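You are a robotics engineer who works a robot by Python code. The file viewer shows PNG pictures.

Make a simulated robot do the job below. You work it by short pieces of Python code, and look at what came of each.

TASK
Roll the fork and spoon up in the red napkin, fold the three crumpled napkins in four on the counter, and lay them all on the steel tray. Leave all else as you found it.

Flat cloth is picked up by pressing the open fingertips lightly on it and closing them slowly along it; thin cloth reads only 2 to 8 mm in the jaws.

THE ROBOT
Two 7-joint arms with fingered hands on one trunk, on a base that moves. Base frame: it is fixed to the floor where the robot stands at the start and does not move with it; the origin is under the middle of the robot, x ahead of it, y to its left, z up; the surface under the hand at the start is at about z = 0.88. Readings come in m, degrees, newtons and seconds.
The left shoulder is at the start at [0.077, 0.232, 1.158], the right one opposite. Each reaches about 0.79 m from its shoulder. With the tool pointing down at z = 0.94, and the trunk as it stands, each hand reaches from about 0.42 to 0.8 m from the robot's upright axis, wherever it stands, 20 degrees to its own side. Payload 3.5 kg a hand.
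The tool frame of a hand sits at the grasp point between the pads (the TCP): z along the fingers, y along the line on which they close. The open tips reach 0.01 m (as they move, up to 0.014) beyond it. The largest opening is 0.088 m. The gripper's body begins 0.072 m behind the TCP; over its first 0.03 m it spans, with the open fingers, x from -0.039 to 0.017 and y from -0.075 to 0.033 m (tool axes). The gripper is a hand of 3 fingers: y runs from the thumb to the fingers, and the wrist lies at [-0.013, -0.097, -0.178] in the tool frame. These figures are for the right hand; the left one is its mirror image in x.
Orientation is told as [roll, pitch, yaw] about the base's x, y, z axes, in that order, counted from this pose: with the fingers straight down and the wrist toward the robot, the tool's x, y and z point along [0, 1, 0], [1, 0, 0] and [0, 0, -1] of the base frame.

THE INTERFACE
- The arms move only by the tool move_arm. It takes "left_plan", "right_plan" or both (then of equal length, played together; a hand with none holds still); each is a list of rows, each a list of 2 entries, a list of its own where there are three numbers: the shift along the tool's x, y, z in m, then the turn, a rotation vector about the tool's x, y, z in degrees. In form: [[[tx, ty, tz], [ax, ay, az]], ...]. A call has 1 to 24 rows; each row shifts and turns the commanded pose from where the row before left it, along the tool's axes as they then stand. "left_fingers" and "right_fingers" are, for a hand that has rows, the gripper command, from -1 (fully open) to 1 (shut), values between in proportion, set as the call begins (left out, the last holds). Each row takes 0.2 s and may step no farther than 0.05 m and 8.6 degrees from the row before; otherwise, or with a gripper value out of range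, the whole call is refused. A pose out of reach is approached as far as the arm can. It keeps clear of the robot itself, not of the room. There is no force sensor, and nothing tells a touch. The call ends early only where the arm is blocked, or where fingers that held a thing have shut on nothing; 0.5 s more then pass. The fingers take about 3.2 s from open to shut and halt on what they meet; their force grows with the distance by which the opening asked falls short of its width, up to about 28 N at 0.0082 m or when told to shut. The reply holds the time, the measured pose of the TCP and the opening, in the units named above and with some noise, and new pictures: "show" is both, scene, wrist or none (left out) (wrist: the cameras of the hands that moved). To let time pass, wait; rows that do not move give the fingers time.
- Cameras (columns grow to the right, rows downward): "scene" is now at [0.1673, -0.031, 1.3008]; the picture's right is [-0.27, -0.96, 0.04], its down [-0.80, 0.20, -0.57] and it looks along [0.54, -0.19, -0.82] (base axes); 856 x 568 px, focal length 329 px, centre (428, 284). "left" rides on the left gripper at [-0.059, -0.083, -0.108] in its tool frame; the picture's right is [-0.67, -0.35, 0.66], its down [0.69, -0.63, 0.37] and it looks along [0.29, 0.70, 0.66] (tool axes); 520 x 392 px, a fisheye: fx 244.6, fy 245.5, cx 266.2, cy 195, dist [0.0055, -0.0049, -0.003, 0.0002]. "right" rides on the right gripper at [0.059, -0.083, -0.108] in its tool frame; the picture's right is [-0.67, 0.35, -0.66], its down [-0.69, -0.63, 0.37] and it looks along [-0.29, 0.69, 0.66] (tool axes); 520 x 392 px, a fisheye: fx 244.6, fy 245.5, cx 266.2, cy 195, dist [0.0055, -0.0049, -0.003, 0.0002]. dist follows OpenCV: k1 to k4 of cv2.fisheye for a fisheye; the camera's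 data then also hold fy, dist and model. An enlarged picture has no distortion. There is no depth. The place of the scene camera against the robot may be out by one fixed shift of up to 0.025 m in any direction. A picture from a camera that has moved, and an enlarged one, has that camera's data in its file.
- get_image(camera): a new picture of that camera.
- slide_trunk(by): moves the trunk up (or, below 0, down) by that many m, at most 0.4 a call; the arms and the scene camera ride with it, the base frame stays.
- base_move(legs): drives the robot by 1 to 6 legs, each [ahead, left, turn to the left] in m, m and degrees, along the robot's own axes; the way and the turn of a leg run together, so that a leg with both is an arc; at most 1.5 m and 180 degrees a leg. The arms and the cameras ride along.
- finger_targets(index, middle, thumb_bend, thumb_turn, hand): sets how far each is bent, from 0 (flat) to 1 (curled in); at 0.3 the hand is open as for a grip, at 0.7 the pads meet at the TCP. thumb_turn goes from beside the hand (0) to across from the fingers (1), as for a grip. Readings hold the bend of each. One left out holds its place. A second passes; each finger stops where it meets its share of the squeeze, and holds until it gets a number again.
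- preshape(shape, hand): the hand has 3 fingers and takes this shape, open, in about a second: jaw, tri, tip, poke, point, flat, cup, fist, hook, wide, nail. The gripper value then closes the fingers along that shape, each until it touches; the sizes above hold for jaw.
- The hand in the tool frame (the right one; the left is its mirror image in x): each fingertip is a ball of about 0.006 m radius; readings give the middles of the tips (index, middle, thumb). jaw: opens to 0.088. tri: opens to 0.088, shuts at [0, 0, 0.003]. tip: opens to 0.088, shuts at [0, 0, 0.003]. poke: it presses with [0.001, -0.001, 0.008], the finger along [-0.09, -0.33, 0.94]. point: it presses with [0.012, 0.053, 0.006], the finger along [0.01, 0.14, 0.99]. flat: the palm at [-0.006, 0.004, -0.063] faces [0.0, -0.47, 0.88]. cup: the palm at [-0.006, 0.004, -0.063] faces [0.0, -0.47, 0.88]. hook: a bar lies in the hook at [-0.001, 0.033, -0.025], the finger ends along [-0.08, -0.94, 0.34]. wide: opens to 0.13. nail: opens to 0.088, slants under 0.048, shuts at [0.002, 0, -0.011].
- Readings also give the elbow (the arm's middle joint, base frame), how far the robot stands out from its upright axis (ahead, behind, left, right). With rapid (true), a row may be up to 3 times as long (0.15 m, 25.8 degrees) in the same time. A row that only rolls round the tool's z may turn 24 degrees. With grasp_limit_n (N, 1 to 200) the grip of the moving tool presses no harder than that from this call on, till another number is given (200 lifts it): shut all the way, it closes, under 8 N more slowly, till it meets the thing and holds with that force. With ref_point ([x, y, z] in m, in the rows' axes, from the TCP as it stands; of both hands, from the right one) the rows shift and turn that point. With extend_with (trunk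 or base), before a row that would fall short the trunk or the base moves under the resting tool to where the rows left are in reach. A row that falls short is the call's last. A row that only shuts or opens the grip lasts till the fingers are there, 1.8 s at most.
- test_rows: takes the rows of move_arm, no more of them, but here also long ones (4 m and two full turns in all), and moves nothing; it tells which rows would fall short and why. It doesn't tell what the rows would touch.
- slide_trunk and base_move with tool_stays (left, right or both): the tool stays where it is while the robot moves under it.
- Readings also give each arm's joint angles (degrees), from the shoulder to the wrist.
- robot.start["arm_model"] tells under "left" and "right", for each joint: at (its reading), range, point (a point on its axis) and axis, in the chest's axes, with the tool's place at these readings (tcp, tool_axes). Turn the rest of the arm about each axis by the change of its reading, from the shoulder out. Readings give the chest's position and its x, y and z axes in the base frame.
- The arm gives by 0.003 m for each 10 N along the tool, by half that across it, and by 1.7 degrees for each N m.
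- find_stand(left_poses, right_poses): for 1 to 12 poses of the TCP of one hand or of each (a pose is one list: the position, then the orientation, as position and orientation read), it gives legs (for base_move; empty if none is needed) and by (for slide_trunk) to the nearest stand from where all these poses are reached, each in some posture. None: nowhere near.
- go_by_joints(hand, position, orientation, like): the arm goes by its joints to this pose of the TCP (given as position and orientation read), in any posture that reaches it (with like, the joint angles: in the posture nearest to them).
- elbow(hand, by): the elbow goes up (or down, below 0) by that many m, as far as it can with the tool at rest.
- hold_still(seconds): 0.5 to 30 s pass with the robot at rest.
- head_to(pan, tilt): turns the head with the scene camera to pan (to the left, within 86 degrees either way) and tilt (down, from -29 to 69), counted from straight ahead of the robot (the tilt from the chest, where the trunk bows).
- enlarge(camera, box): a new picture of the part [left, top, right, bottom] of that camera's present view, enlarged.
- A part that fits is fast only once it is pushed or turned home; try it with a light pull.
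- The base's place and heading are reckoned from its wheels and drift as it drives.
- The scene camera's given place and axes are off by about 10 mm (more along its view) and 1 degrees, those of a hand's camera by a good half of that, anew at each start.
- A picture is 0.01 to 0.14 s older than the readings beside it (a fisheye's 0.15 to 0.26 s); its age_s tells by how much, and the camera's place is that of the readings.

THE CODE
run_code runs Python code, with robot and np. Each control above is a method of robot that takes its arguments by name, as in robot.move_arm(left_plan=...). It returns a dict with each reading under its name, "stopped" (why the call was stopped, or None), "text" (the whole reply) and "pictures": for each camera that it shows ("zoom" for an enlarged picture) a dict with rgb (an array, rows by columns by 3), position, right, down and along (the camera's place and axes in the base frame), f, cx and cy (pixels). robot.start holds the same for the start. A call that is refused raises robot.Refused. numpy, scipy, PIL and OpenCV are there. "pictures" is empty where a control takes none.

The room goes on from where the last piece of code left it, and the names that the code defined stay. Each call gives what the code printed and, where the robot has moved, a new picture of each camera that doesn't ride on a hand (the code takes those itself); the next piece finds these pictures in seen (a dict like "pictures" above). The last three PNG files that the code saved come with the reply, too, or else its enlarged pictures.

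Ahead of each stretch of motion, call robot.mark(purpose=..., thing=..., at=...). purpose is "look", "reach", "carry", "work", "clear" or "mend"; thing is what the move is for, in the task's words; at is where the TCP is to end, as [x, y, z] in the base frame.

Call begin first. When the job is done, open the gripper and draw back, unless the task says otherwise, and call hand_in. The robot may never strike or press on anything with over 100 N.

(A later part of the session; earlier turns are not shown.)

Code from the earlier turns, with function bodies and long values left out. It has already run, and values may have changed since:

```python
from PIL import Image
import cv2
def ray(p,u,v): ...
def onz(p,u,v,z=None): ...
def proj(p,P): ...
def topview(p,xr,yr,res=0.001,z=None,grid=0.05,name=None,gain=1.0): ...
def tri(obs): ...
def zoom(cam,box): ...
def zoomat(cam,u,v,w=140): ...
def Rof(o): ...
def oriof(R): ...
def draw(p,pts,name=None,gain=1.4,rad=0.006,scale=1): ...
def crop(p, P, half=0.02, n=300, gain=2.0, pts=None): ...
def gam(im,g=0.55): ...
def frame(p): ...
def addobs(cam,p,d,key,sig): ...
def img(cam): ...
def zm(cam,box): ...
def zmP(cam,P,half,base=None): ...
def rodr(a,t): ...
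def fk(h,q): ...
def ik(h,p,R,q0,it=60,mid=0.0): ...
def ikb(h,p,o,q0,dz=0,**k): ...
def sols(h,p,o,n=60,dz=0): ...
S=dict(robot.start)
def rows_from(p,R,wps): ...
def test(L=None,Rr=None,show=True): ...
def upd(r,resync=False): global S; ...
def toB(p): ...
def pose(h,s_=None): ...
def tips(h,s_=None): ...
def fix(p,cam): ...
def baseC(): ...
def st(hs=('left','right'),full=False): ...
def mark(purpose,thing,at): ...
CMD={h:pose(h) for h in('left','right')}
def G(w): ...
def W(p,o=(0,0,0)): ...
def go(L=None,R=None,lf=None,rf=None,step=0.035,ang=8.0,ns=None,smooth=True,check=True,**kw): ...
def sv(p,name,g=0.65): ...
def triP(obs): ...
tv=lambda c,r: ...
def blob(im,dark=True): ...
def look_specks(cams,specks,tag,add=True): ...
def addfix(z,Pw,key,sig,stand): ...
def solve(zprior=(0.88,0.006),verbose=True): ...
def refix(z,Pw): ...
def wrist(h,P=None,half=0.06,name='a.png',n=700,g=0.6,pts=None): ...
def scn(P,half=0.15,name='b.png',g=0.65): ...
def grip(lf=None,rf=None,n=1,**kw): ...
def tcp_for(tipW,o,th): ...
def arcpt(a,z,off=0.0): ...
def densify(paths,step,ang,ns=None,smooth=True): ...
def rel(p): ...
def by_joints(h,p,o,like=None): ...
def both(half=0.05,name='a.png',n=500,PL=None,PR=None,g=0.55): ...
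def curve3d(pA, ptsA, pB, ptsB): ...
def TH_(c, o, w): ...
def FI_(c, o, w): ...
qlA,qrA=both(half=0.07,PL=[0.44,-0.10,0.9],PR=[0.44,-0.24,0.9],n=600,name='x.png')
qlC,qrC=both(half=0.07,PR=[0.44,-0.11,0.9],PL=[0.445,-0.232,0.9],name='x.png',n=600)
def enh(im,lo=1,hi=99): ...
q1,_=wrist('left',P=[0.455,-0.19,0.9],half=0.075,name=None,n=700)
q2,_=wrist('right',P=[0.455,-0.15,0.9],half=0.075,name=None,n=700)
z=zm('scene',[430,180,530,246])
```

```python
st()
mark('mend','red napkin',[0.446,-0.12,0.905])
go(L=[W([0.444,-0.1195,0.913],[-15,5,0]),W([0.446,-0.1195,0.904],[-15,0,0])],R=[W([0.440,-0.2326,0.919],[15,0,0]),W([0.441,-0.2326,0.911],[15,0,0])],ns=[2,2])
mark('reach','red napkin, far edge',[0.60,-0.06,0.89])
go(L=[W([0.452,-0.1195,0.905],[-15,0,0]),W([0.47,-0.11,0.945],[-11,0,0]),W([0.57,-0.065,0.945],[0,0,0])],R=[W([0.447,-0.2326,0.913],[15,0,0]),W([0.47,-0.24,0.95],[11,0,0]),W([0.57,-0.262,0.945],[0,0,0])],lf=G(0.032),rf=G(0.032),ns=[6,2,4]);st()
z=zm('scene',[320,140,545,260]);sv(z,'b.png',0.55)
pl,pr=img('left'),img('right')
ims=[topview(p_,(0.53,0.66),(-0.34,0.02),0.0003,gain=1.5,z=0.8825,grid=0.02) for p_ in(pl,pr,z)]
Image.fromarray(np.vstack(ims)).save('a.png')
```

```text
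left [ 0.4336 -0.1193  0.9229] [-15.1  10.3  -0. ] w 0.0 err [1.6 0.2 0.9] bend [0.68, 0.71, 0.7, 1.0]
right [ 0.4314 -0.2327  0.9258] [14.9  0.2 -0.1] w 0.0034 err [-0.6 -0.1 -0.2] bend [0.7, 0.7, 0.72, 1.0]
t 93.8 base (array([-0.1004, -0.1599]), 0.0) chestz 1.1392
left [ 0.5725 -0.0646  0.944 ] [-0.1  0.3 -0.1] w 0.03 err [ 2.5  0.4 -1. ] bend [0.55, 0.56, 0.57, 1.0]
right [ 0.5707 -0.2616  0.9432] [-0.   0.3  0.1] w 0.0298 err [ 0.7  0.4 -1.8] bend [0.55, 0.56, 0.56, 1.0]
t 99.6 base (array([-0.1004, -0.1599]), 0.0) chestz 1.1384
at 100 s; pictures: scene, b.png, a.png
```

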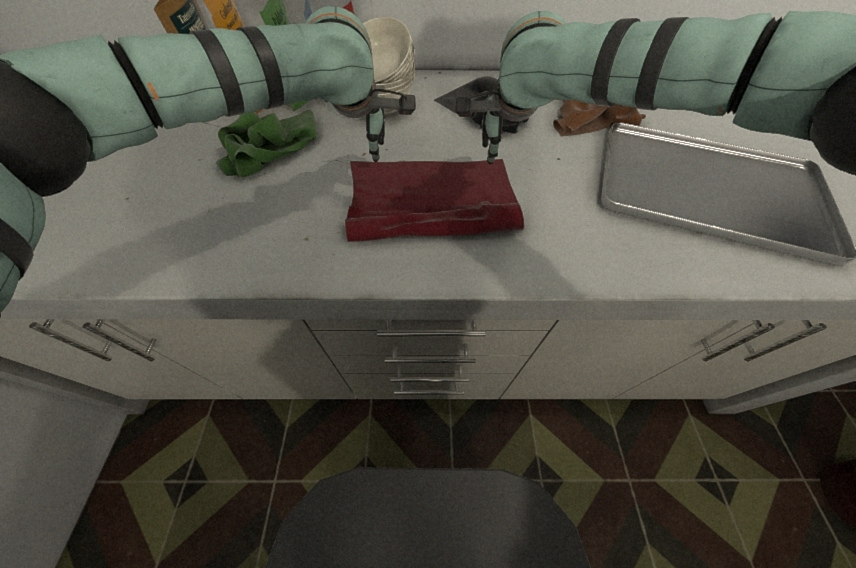

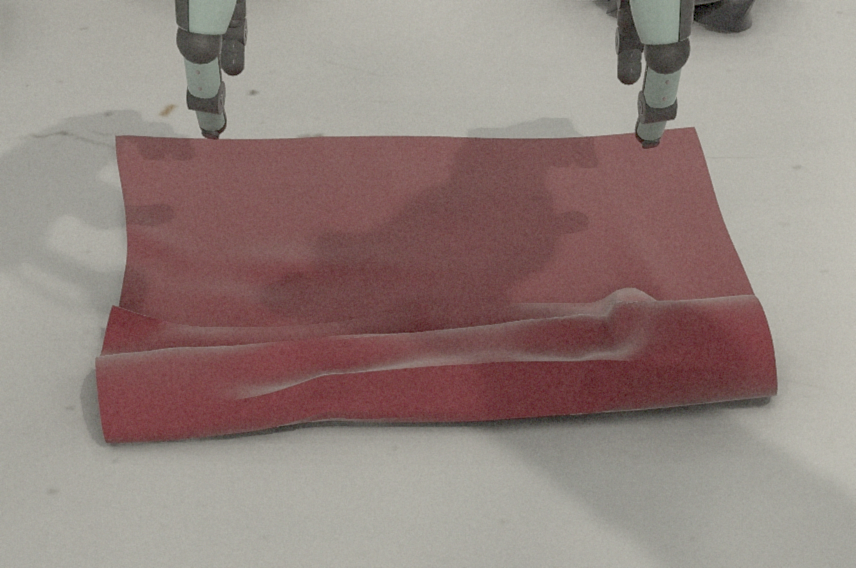

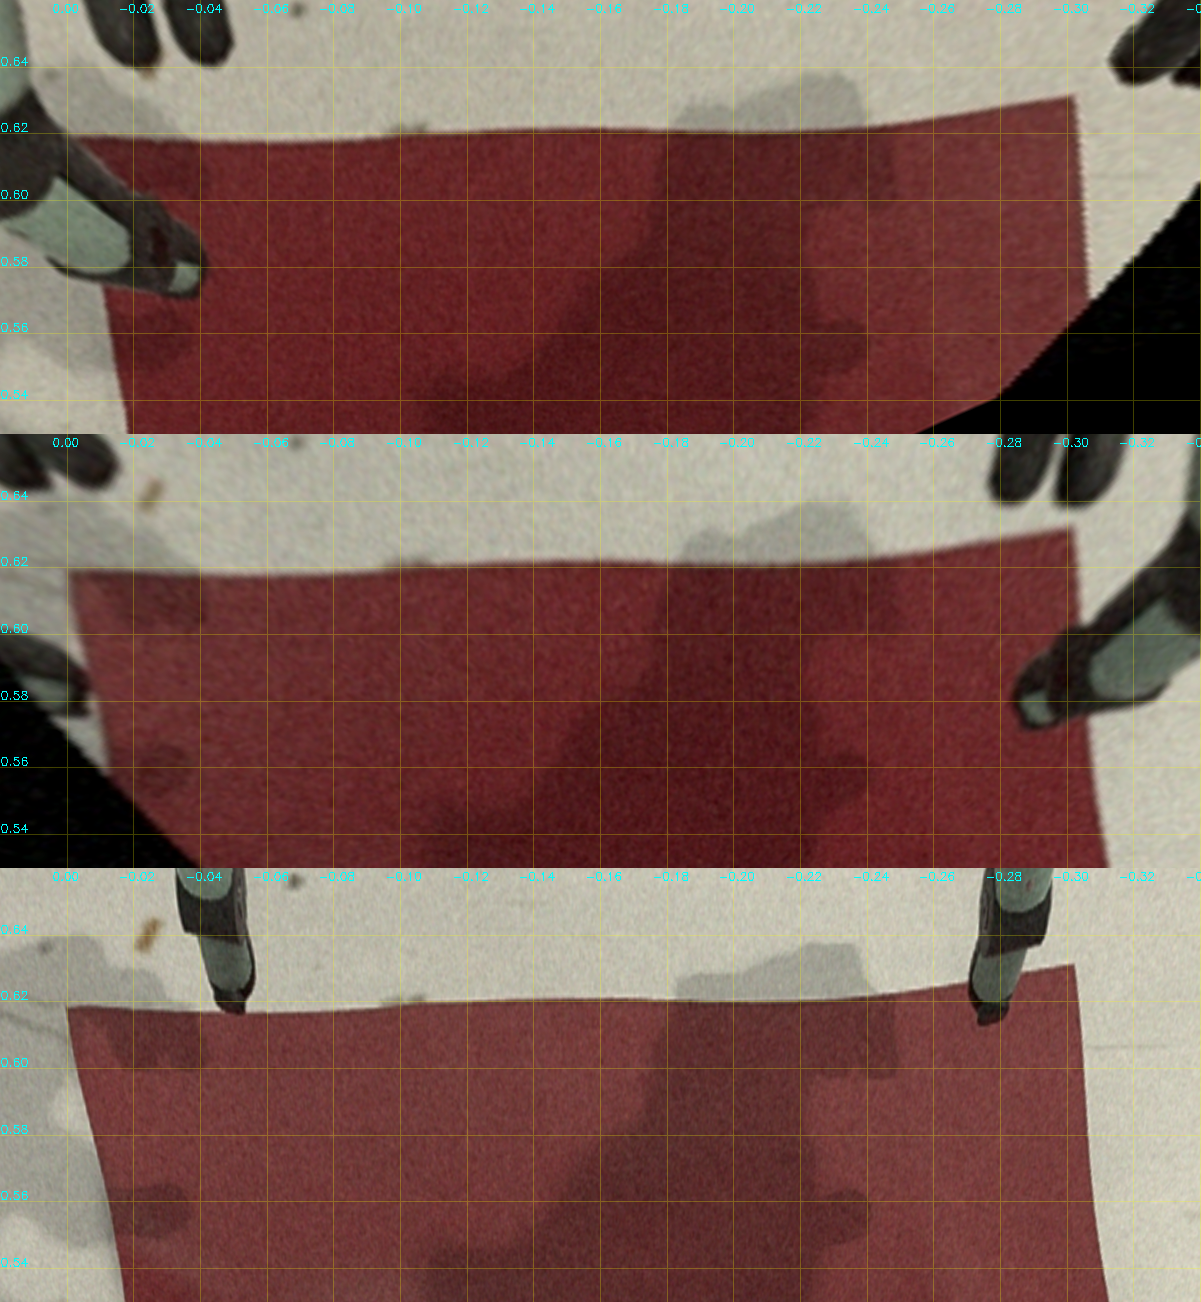

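```python
def err(h): return pose(h)[0]-CMD[h][0]
eL,eR=err('left'),err('right')
ZP=0.8893
pL=np.array([0.591,-0.055,ZP])-eL;pR=np.array([0.598,-0.254,ZP])-eR
go(L=[W(pL+[0,0,0.012]),W(pL)],R=[W(pR+[0,0,0.012]),W(pR)],ns=[2,3],grasp_limit_n=12);st();print(tips('left'),tips('right'))
both(name='a.png')
go(L=[W(pL-[0.012,0,0])]*2,R=[W(pR-[0.012,0,0])]*2,lf=1,rf=1,ns=[6,2],smooth=False);st();print(tips('left'),tips('right'))
both(name='b.png');scn([0.53,-0.162,0.89],0.17,name='c.png');
```

```text
left [ 0.5914 -0.0552  0.8906] [-0.1  0.2 -0.1] w 0.0298 err [2.9 0.2 0.3] bend [0.55, 0.56, 0.57, 1.0]
right [ 0.5977 -0.2538  0.891 ] [ 0.  -0.1  0.1] w 0.0302 err [ 0.3  0.6 -0.1] bend [0.55, 0.56, 0.56, 1.0]
t 101.1 base (array([-0.1004, -0.1599]), 0.0) chestz 1.1395
[[ 0.6133 -0.0601  0.8865]
 [ 0.6115 -0.0453  0.8875]
 [ 0.5687 -0.0552  0.8873]] [[ 0.62   -0.249   0.8872]
 [ 0.6186 -0.2624  0.8874]
 [ 0.5754 -0.2548  0.8884]]
left [ 0.5789 -0.0562  0.891 ] [-0.2  0.3 -0.1] w 0.0 err [ 2.4 -0.8  0.7] bend [0.69, 0.71, 0.7, 1.0]
right [ 0.5852 -0.2535  0.8911] [0.1 0.  0.1] w 0.0 err [-0.2  0.9  0. ] bend [0.69, 0.71, 0.7, 1.0]
t 103.2 base (array([-0.1004, -0.1599]), 0.0) chestz 1.1394
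[[ 0.5823 -0.0596  0.8873]
 [ 0.5807 -0.0467  0.8868]
 [ 0.5718 -0.0553  0.8873]] [[ 0.5882 -0.2514  0.8872]
 [ 0.5856 -0.2643  0.8885]
 [ 0.5786 -0.2552  0.888 ]]
at 104 s; pictures: scene, a.png, b.png, c.png
```

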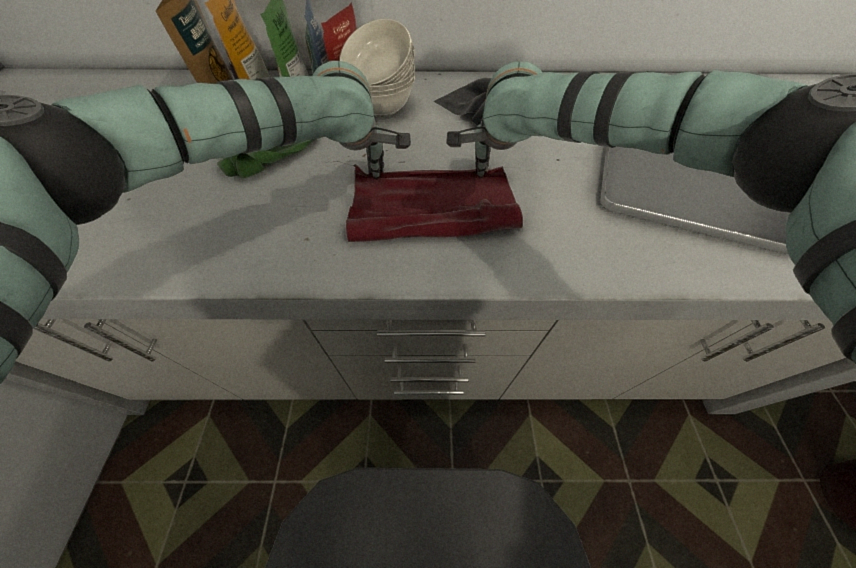

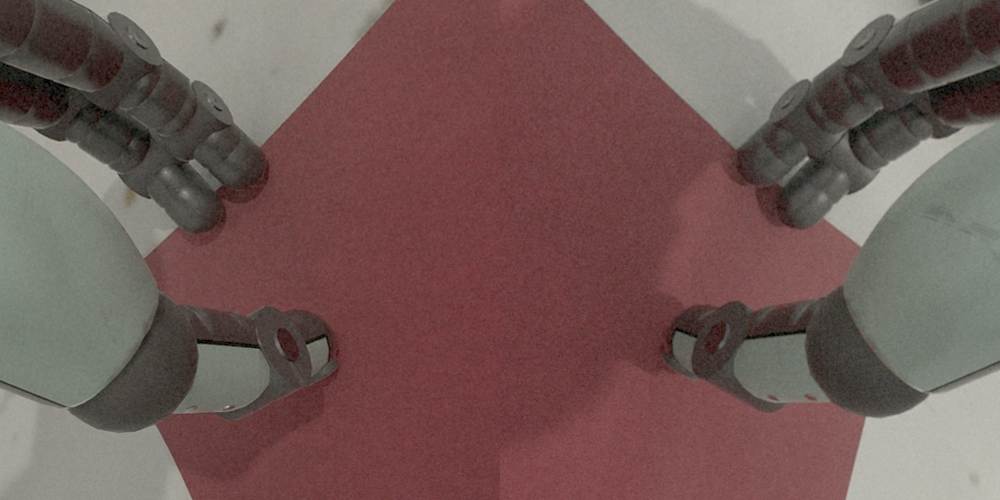

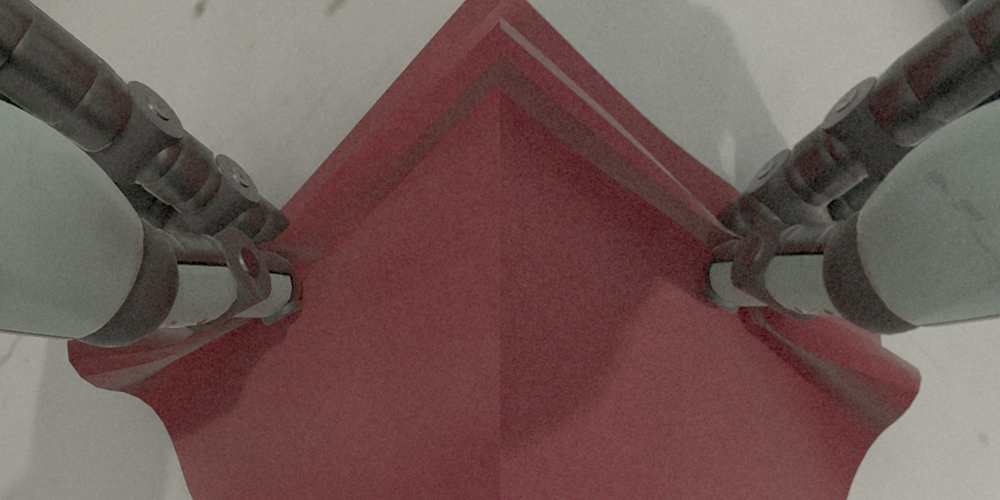

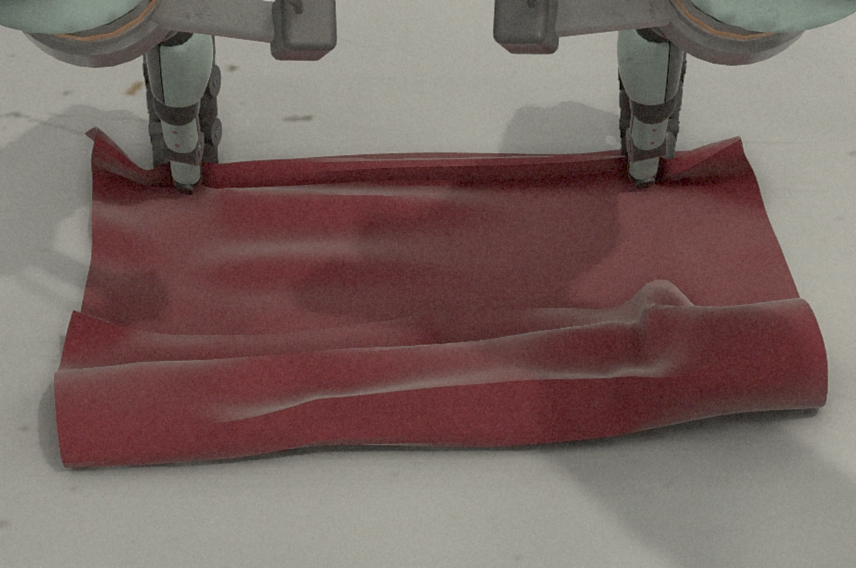

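```python
mark('work','red napkin round the fork and spoon',[0.372,-0.058,0.905])
L=[W([u,v,z],[0,p,0]) for u,v,z,p in[(0.560,-0.055,0.925,-4),(0.505,-0.056,0.962,-14),(0.445,-0.057,0.962,-23),(0.397,-0.058,0.935,-30),(0.368,-0.058,0.906,-33)]]
R=[W([u,v,z],[0,p,0]) for u,v,z,p in[(0.568,-0.254,0.925,-4),(0.515,-0.256,0.962,-14),(0.457,-0.258,0.964,-23),(0.412,-0.259,0.940,-30),(0.386,-0.260,0.909,-33)]]
go(L=L,R=R,ns=[3,3,3,3,3]);st()
both(half=0.08,PL=[0.42,-0.07,0.895],PR=[0.43,-0.25,0.9],n=600);scn([0.43,-0.162,0.89],0.18,name='b.png');
```

```text
left [ 0.3696 -0.0582  0.9071] [ -0.2 -33.   -0.1] w 0.0 err [ 1.6 -0.2  1.1] bend [0.7, 0.71, 0.32, 1.0]
right [ 0.3851 -0.2588  0.9092] [  0.6 -33.   -0.1] w 0.0 err [-0.9  1.2  0.2] bend [0.69, 0.71, 0.7, 1.0]
t 107.4 base (array([-0.1004, -0.1599]), 0.0) chestz 1.1394
at 107 s; pictures: scene, a.png, b.png
```

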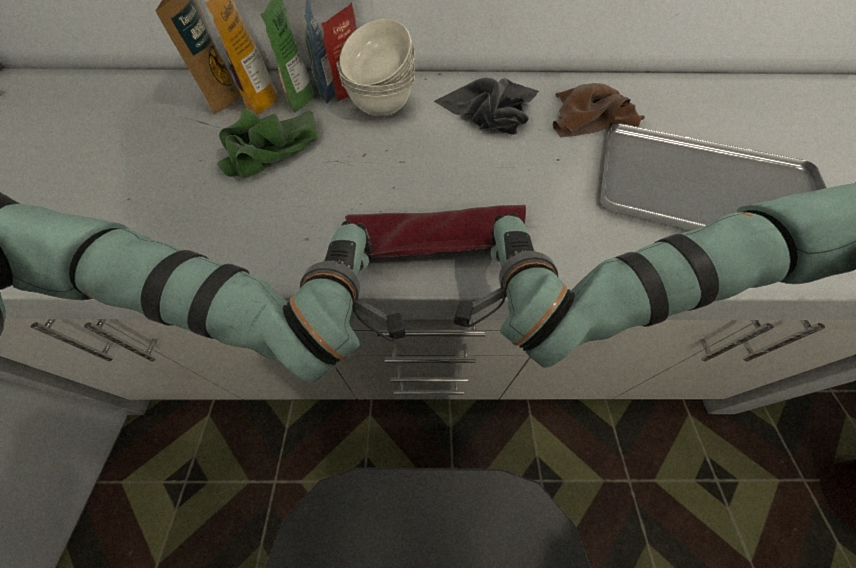

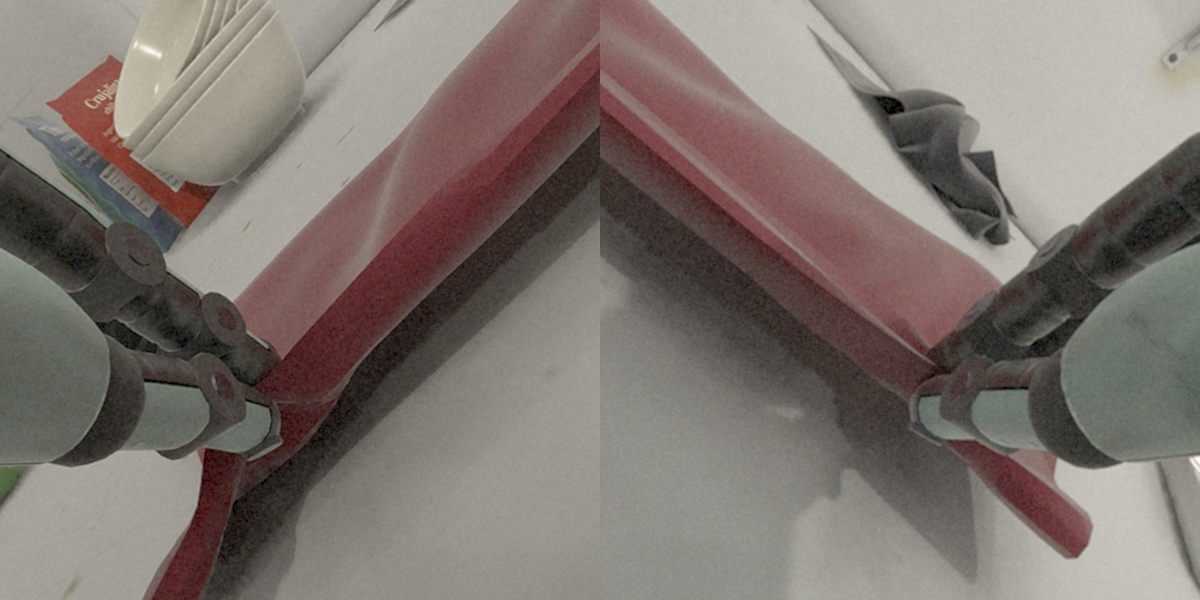

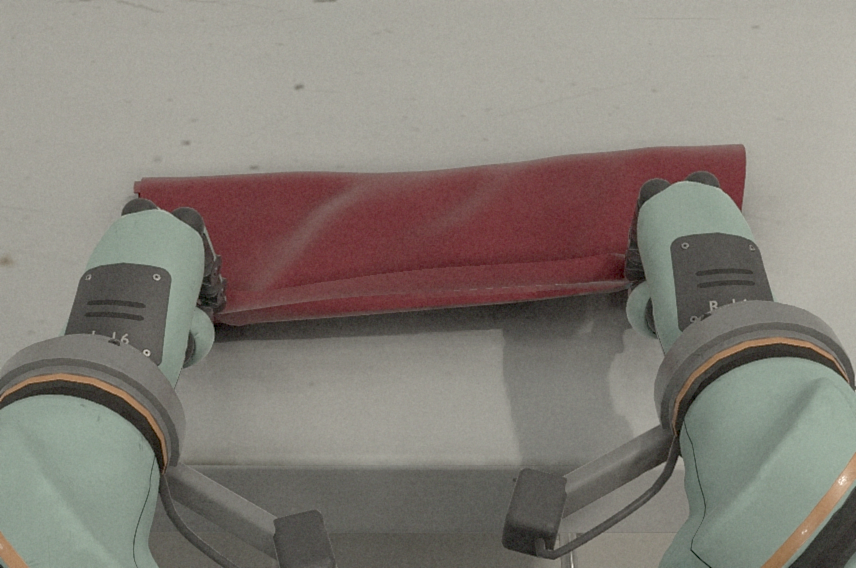

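```python
print(S['left_fingertips'],S['right_fingertips'])
mark('clear','red napkin',[0.42,-0.08,0.95])
L=[W([0.368,-0.058,0.906],[0,-33,0]),W([0.335,-0.058,0.910],[0,-30,0]),W([0.335,-0.062,0.94],[0,-20,0])]
R=[W([0.386,-0.260,0.908],[0,-33,0]),W([0.353,-0.260,0.912],[0,-30,0]),W([0.353,-0.256,0.945],[0,-20,0])]
go(L=L,R=R,lf=G(0.022),rf=G(0.022),ns=[4,3,2])
mark('reach','red napkin with fork and spoon',[0.43,-0.11,0.895])
go(L=[W([0.42,-0.09,0.955],[-6,-5,0])],R=[W([0.44,-0.24,0.96],[6,-5,0])],lf=G(0.075),rf=G(0.08),ns=[8]);st()
qlA,qrA=both(half=0.09,PL=[0.42,-0.09,0.895],PR=[0.43,-0.24,0.9],n=600);zs=scn([0.43,-0.162,0.89],0.18,name='b.png');
qlC,qrC=both(half=0.09,PR=[0.42,-0.09,0.895],PL=[0.43,-0.24,0.9],n=600,name='c.png')
```

```text
[[-0.0073, 0.0017, 0.0028], [0.0081, 0.0005, 0.0037], [-0.0015, -0.0059, 0.0039]] [[0.0021, 0.0031, 0.0039], [-0.0101, 0.0008, 0.0038], [-0.0017, -0.0066, 0.0031]]
left [ 0.422  -0.0898  0.9552] [-5.9 -4.7  0.1] w 0.075 err [2.  0.2 0.2] bend [0.35, 0.36, 0.37, 0.98]
right [ 0.4395 -0.2401  0.9596] [ 6.  -5.   0.1] w 0.0808 err [-0.5 -0.1 -0.4] bend [0.33, 0.34, 0.33, 0.98]
t 112.5 base (array([-0.1004, -0.1599]), 0.0) chestz 1.1398
at 113 s; pictures: scene, a.png, b.png, c.png
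```

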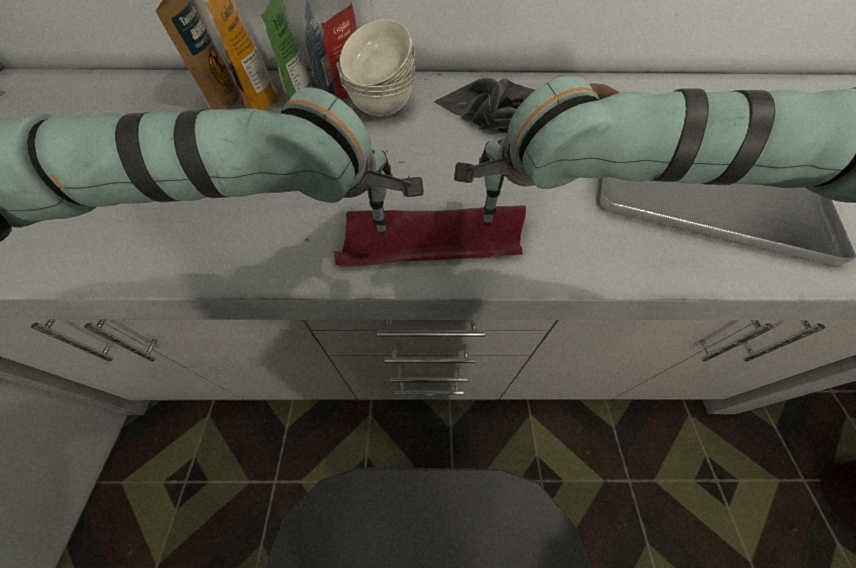

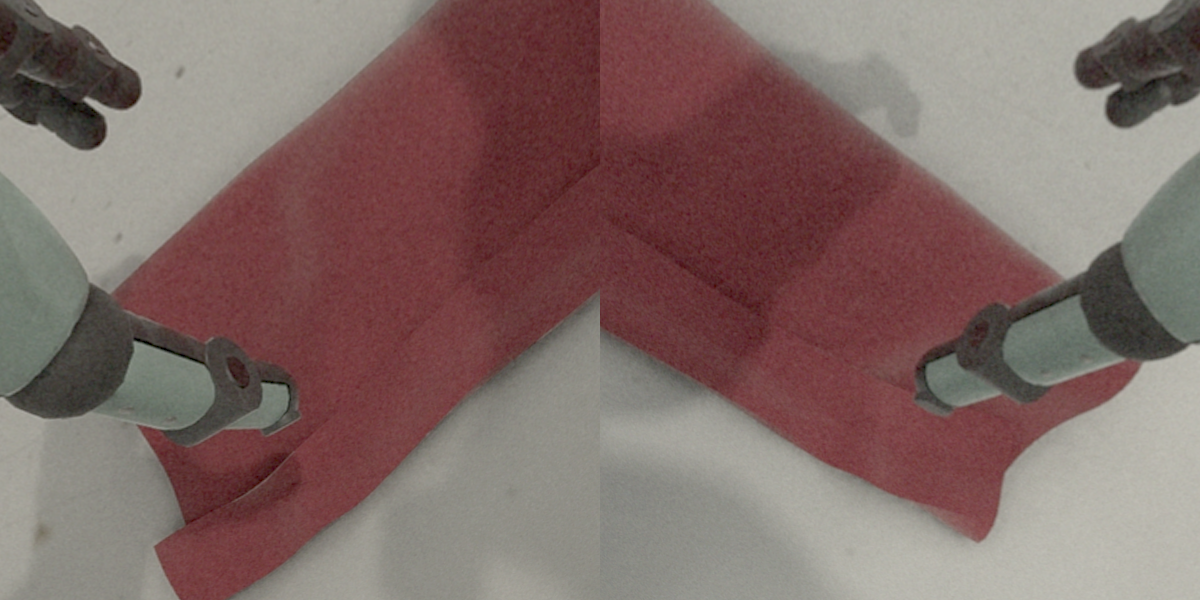

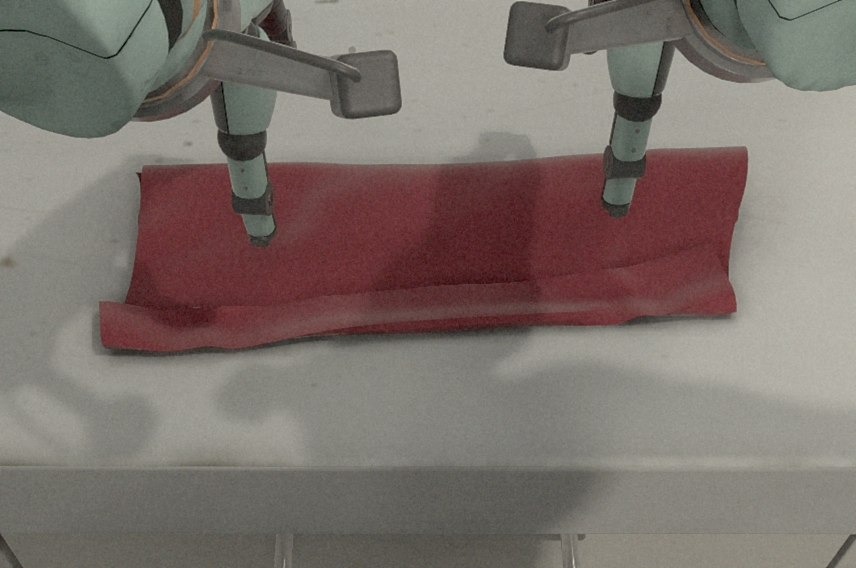

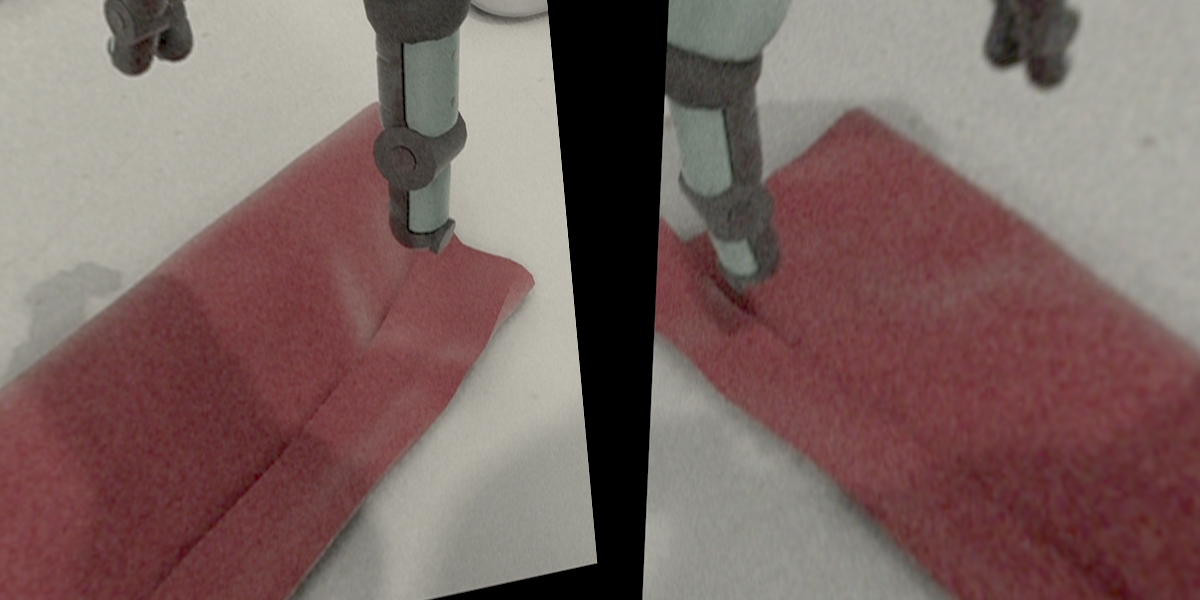

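```python
print('front L');print(curve3d(qlA,[(125,290),(200,215),(300,122),(400,35)],zs,[(143,166),(300,163),(420,165),(520,160),(620,152),(745,147)]))
print('front R');print(curve3d(qrA,[(120,10),(220,100),(330,178),(450,270)],zs,[(143,166),(300,163),(420,165),(520,160),(620,152),(745,147)]))
print('hem edge L');print(curve3d(qlA,[(155,546),(240,497),(320,420),(480,275),(590,175)],zs,[(100,302),(200,307),(300,299),(400,288),(500,282),(600,268),(715,245)]))
print('hem edge R');print(curve3d(qrA,[(10,222),(150,303),(300,385)],zs,[(100,302),(200,307),(300,299),(400,288),(500,282),(600,268),(715,245)]))
print('crest L');print(curve3d(qlA,[(230,595),(360,500),(480,385),(590,298)],zs,[(103,348),(230,348),(330,335),(450,331),(600,324),(735,312)]))
print('crest R');print(curve3d(qrA,[(10,335),(130,400),(230,465),(375,540)],zs,[(103,348),(230,348),(330,335),(450,331),(600,324),(735,312)]))
topview(zs,(0.32,0.54),(-0.35,0.03),0.0004,name='a.png',gain=1.7,z=0.89,grid=0.02)
Image.fromarray(enh(zs['rgb'])).save('b.png')
```

```text
front L
[[ 0.4491 -0.049   0.9159  0.    ]
 [ 0.4623 -0.0778  0.9042  0.0002]
 [ 0.4694 -0.1205  0.8981  0.0002]
 [ 0.4694 -0.1604  0.8981  0.    ]]
front R
[[ 0.4682 -0.1484  0.8991  0.0002]
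 [ 0.4585 -0.186   0.9109  0.    ]
 [ 0.4654 -0.2258  0.9084  0.    ]
 [ 0.465  -0.2739  0.9138  0.0002]]
hem edge L
[[ 0.3847 -0.0078  0.891   0.    ]
 [ 0.3817 -0.0429  0.8924  0.0002]
 [ 0.3889 -0.0741  0.8858  0.    ]
 [ 0.3955 -0.1358  0.8883  0.0002]
 [ 0.4005 -0.1737  0.8874  0.    ]]
hem edge R
[[ 0.4017 -0.163   0.8846  0.0002]
 [ 0.4067 -0.2058  0.8847  0.0002]
 [ 0.4111 -0.2559  0.8926  0.0002]]
crest L
[[ 0.3607 -0.024   0.8876  0.    ]
 [ 0.3636 -0.0729  0.8852  0.0002]
 [ 0.3716 -0.1185  0.8851  0.    ]
 [ 0.3747 -0.1541  0.8836  0.    ]]
crest R
[[ 0.3775 -0.1815  0.8822  0.    ]
 [ 0.3814 -0.2175  0.8804  0.0004]
 [ 0.3812 -0.2519  0.8846  0.    ]
 [ 0.3871 -0.3058  0.8859  0.0002]]
at 113 s; pictures: a.png, b.png
```

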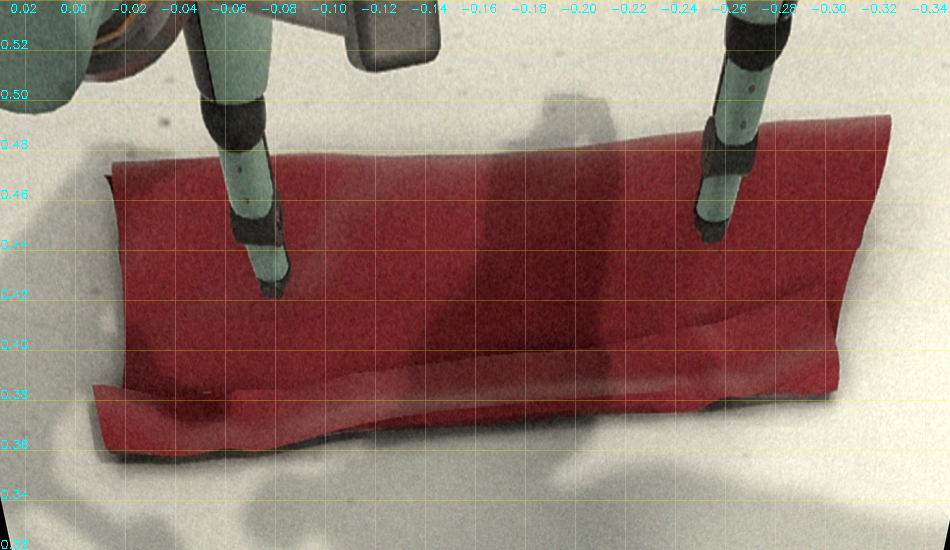

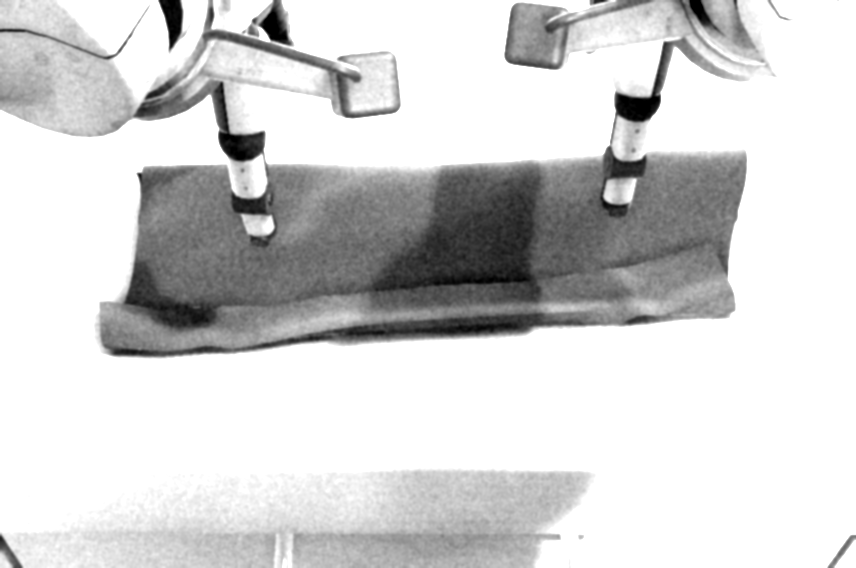

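```python
oL,oR=[-13,0,0],[13,0,0]
eL,eR=err('left')*[1,0,0],err('right')*[1,0,0]
pL=np.array([0.445,-0.115,0.8932])-eL;pR=np.array([0.4515,-0.235,0.8938])-eR
go(L=[W(pL+[0,0.005,0.035],oL),W(pL,oL)],R=[W(pR+[0,-0.002,0.04],oR),W(pR,oR)],lf=G(0.062),rf=G(0.060),ns=[3,4],grasp_limit_n=6);st();print(tips('left'),tips('right'))
both(half=0.07,n=500,name='a.png');scn([0.43,-0.162,0.89],0.18,name='b.png');
both(half=0.07,PR=pL,PL=pR,n=500,name='c.png');
```

```text
left [ 0.4449 -0.1143  0.8932] [-13.1   0.3   0. ] w 0.0622 err [1.9 0.7 0. ] bend [0.41, 0.42, 0.43, 0.99]
right [ 0.4518 -0.2352  0.8944] [12.8 -0.  -0.2] w 0.0602 err [-0.2 -0.2  0.6] bend [0.43, 0.42, 0.43, 0.99]
t 114.9 base (array([-0.1004, -0.1599]), 0.0) chestz 1.1393
[[ 0.4822 -0.1199  0.8903]
 [ 0.4817 -0.106   0.8884]
 [ 0.4065 -0.1152  0.8914]] [[ 0.4881 -0.2301  0.8925]
 [ 0.4875 -0.2433  0.8896]
 [ 0.4158 -0.2338  0.8914]]
at 115 s; pictures: scene, a.png, b.png, c.png
```

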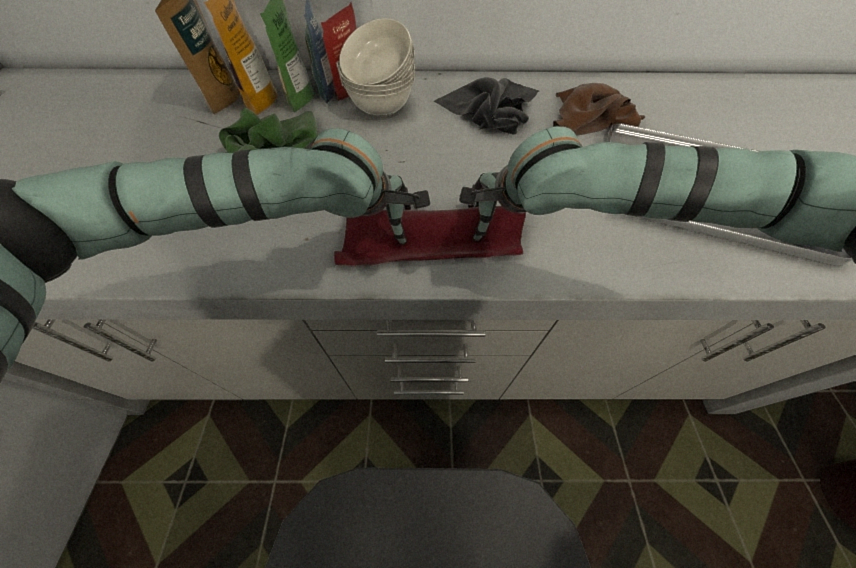

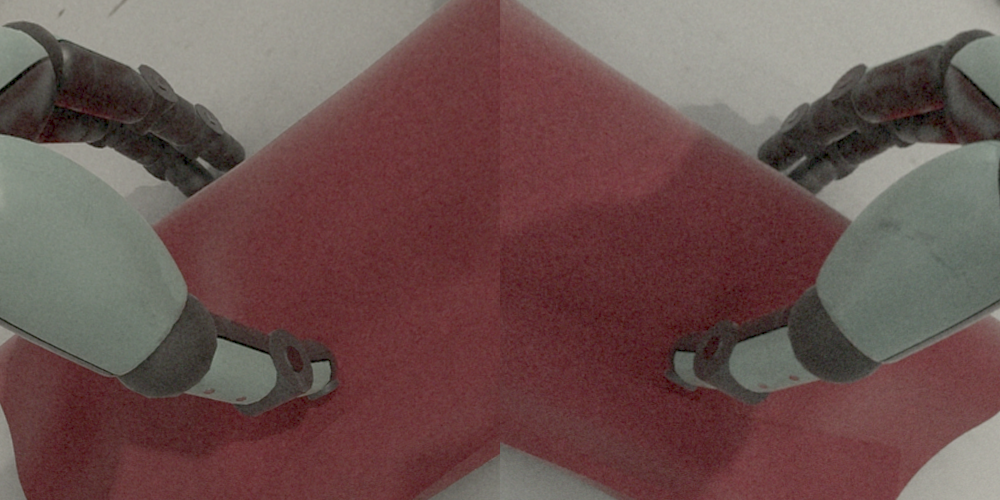

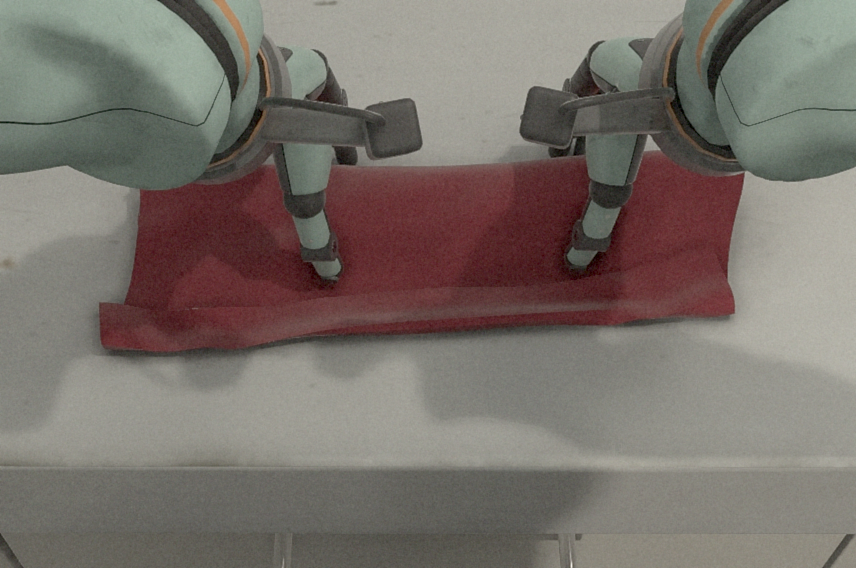

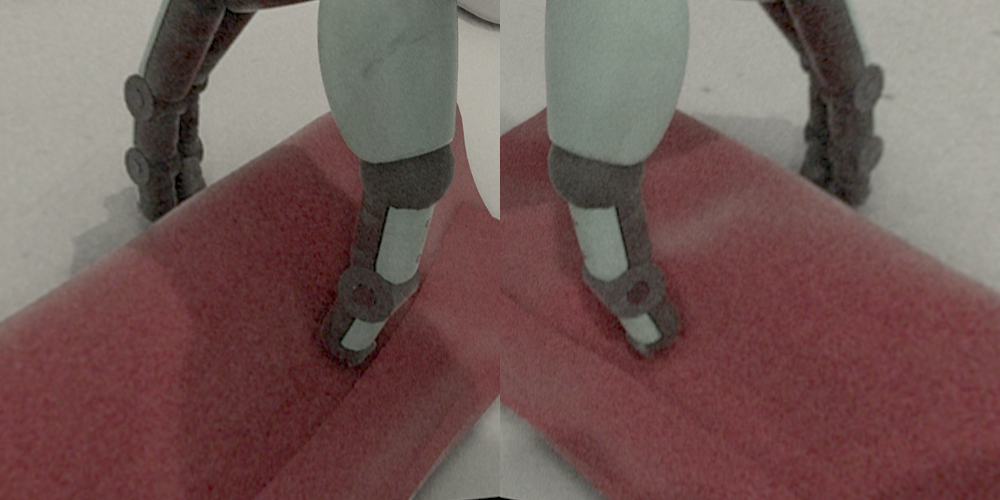

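```python
go(L=[W(pL,oL)],R=[W(pR,oR)],lf=G(0.018),rf=G(0.033),ns=[10]);st();print(tips('left'),tips('right'))
both(half=0.07,n=500,name='a.png');scn([0.43,-0.162,0.89],0.18,name='b.png');
both(half=0.07,PR=pL,PL=pR,n=500,name='c.png');
```

```text
left [ 0.4448 -0.1143  0.8934] [-13.1   0.3   0. ] w 0.0132 err [1.8 0.7 0.2] bend [0.65, 0.64, 0.63, 1.0]
right [ 0.4517 -0.2352  0.8941] [12.8 -0.  -0.2] w 0.0264 err [-0.3 -0.2  0.3] bend [0.59, 0.59, 0.59, 1.0]
t 118.1 base (array([-0.1004, -0.1599]), 0.0) chestz 1.1393
[[ 0.4564 -0.1195  0.8905]
 [ 0.4581 -0.1061  0.8889]
 [ 0.4308 -0.1141  0.8919]] [[ 0.4706 -0.2297  0.8921]
 [ 0.4709 -0.2434  0.8894]
 [ 0.4316 -0.2344  0.8909]]
at 118 s; pictures: scene, a.png, b.png, c.png
```

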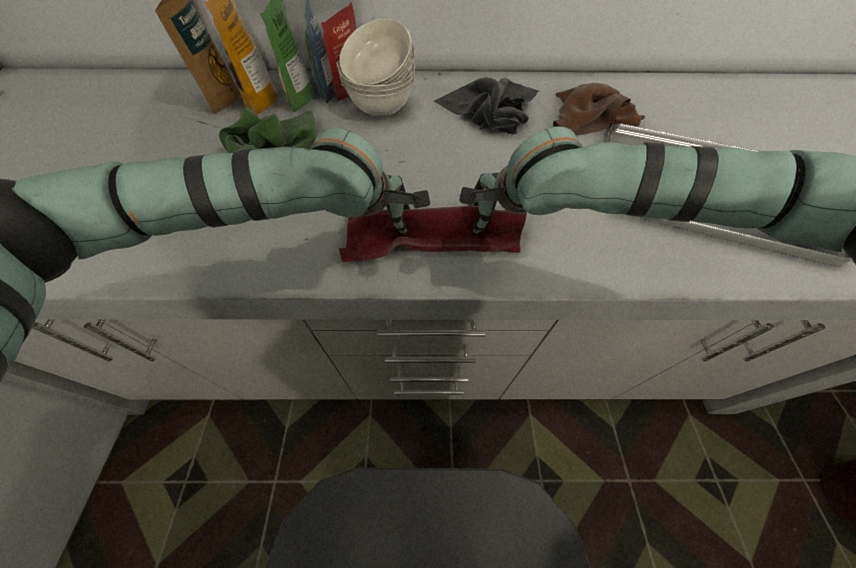

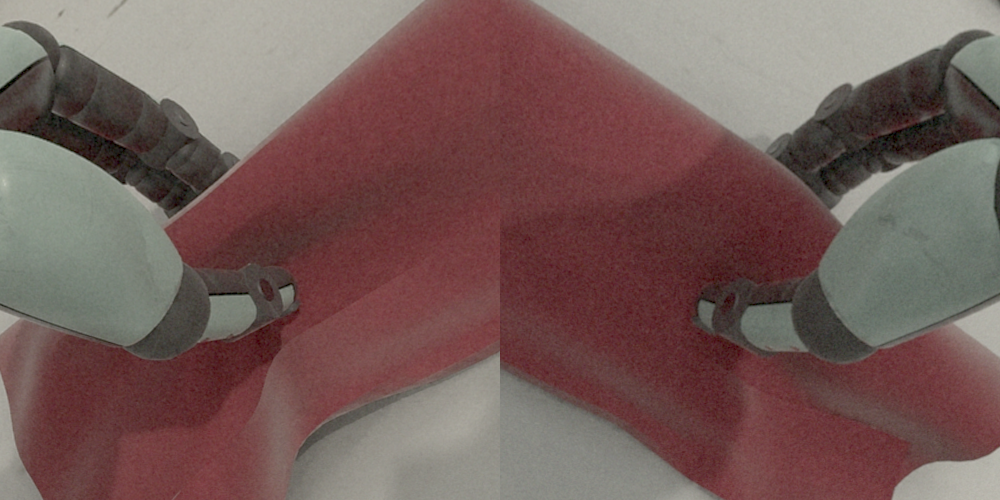

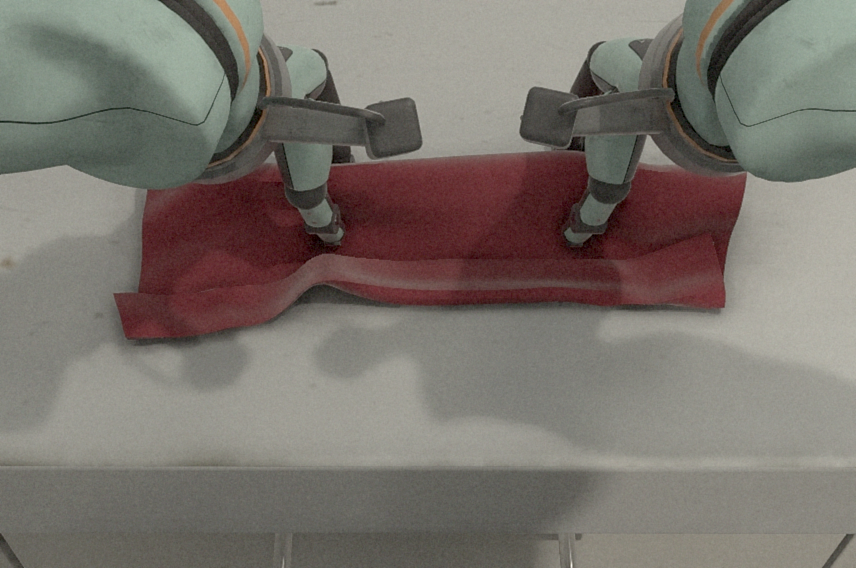

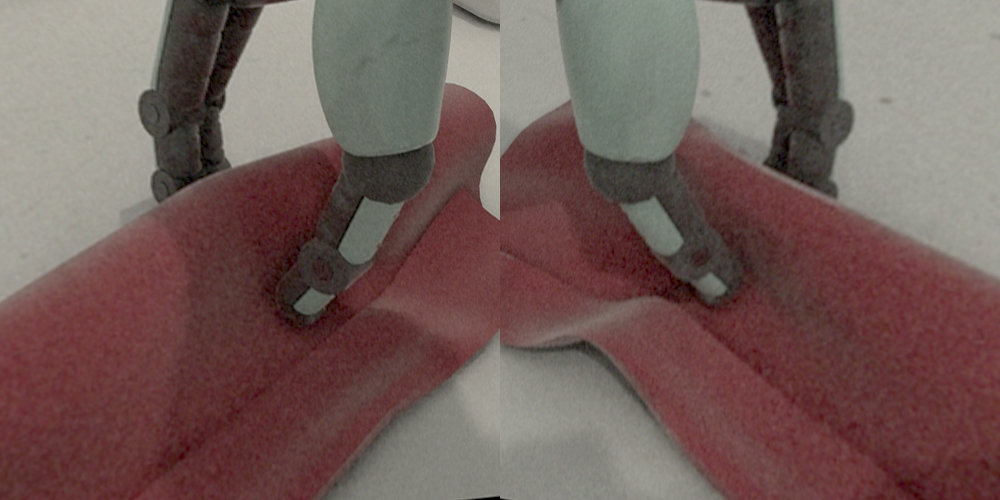

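```python
mark('work','red napkin roll',[0.40,-0.115,0.897])
go(L=[W(pL,oL),W(pL+[0.004,0,0.025],oL)],R=[W(pR,oR),W(pR+[0.002,0,0.025],oR)],lf=G(0.008),rf=G(0.026),ns=[4,4]);st();print(tips('left'),tips('right'))
both(half=0.08,n=500,name='a.png');scn([0.43,-0.162,0.89],0.18,name='b.png');
both(half=0.08,PR=pL+[0,0,0.01],PL=pR+[0,0,0.01],n=500,name='c.png');
```

```text
left [ 0.449  -0.1141  0.9184] [-13.1   0.3   0. ] w 0.009 err [2.  0.9 0.2] bend [0.71, 0.68, 0.65, 1.0]
right [ 0.4534 -0.235   0.9193] [12.8 -0.  -0.2] w 0.0248 err [-0.6 -0.   0.5] bend [0.57, 0.59, 0.59, 1.0]
t 120.2 base (array([-0.1004, -0.1599]), 0.0) chestz 1.1392
[[ 0.4542 -0.1189  0.9173]
 [ 0.4575 -0.106   0.9136]
 [ 0.4415 -0.1138  0.9172]] [[ 0.472  -0.2291  0.9172]
 [ 0.4726 -0.2432  0.9146]
 [ 0.4333 -0.2342  0.9161]]
at 121 s; pictures: scene, a.png, b.png, c.png
```

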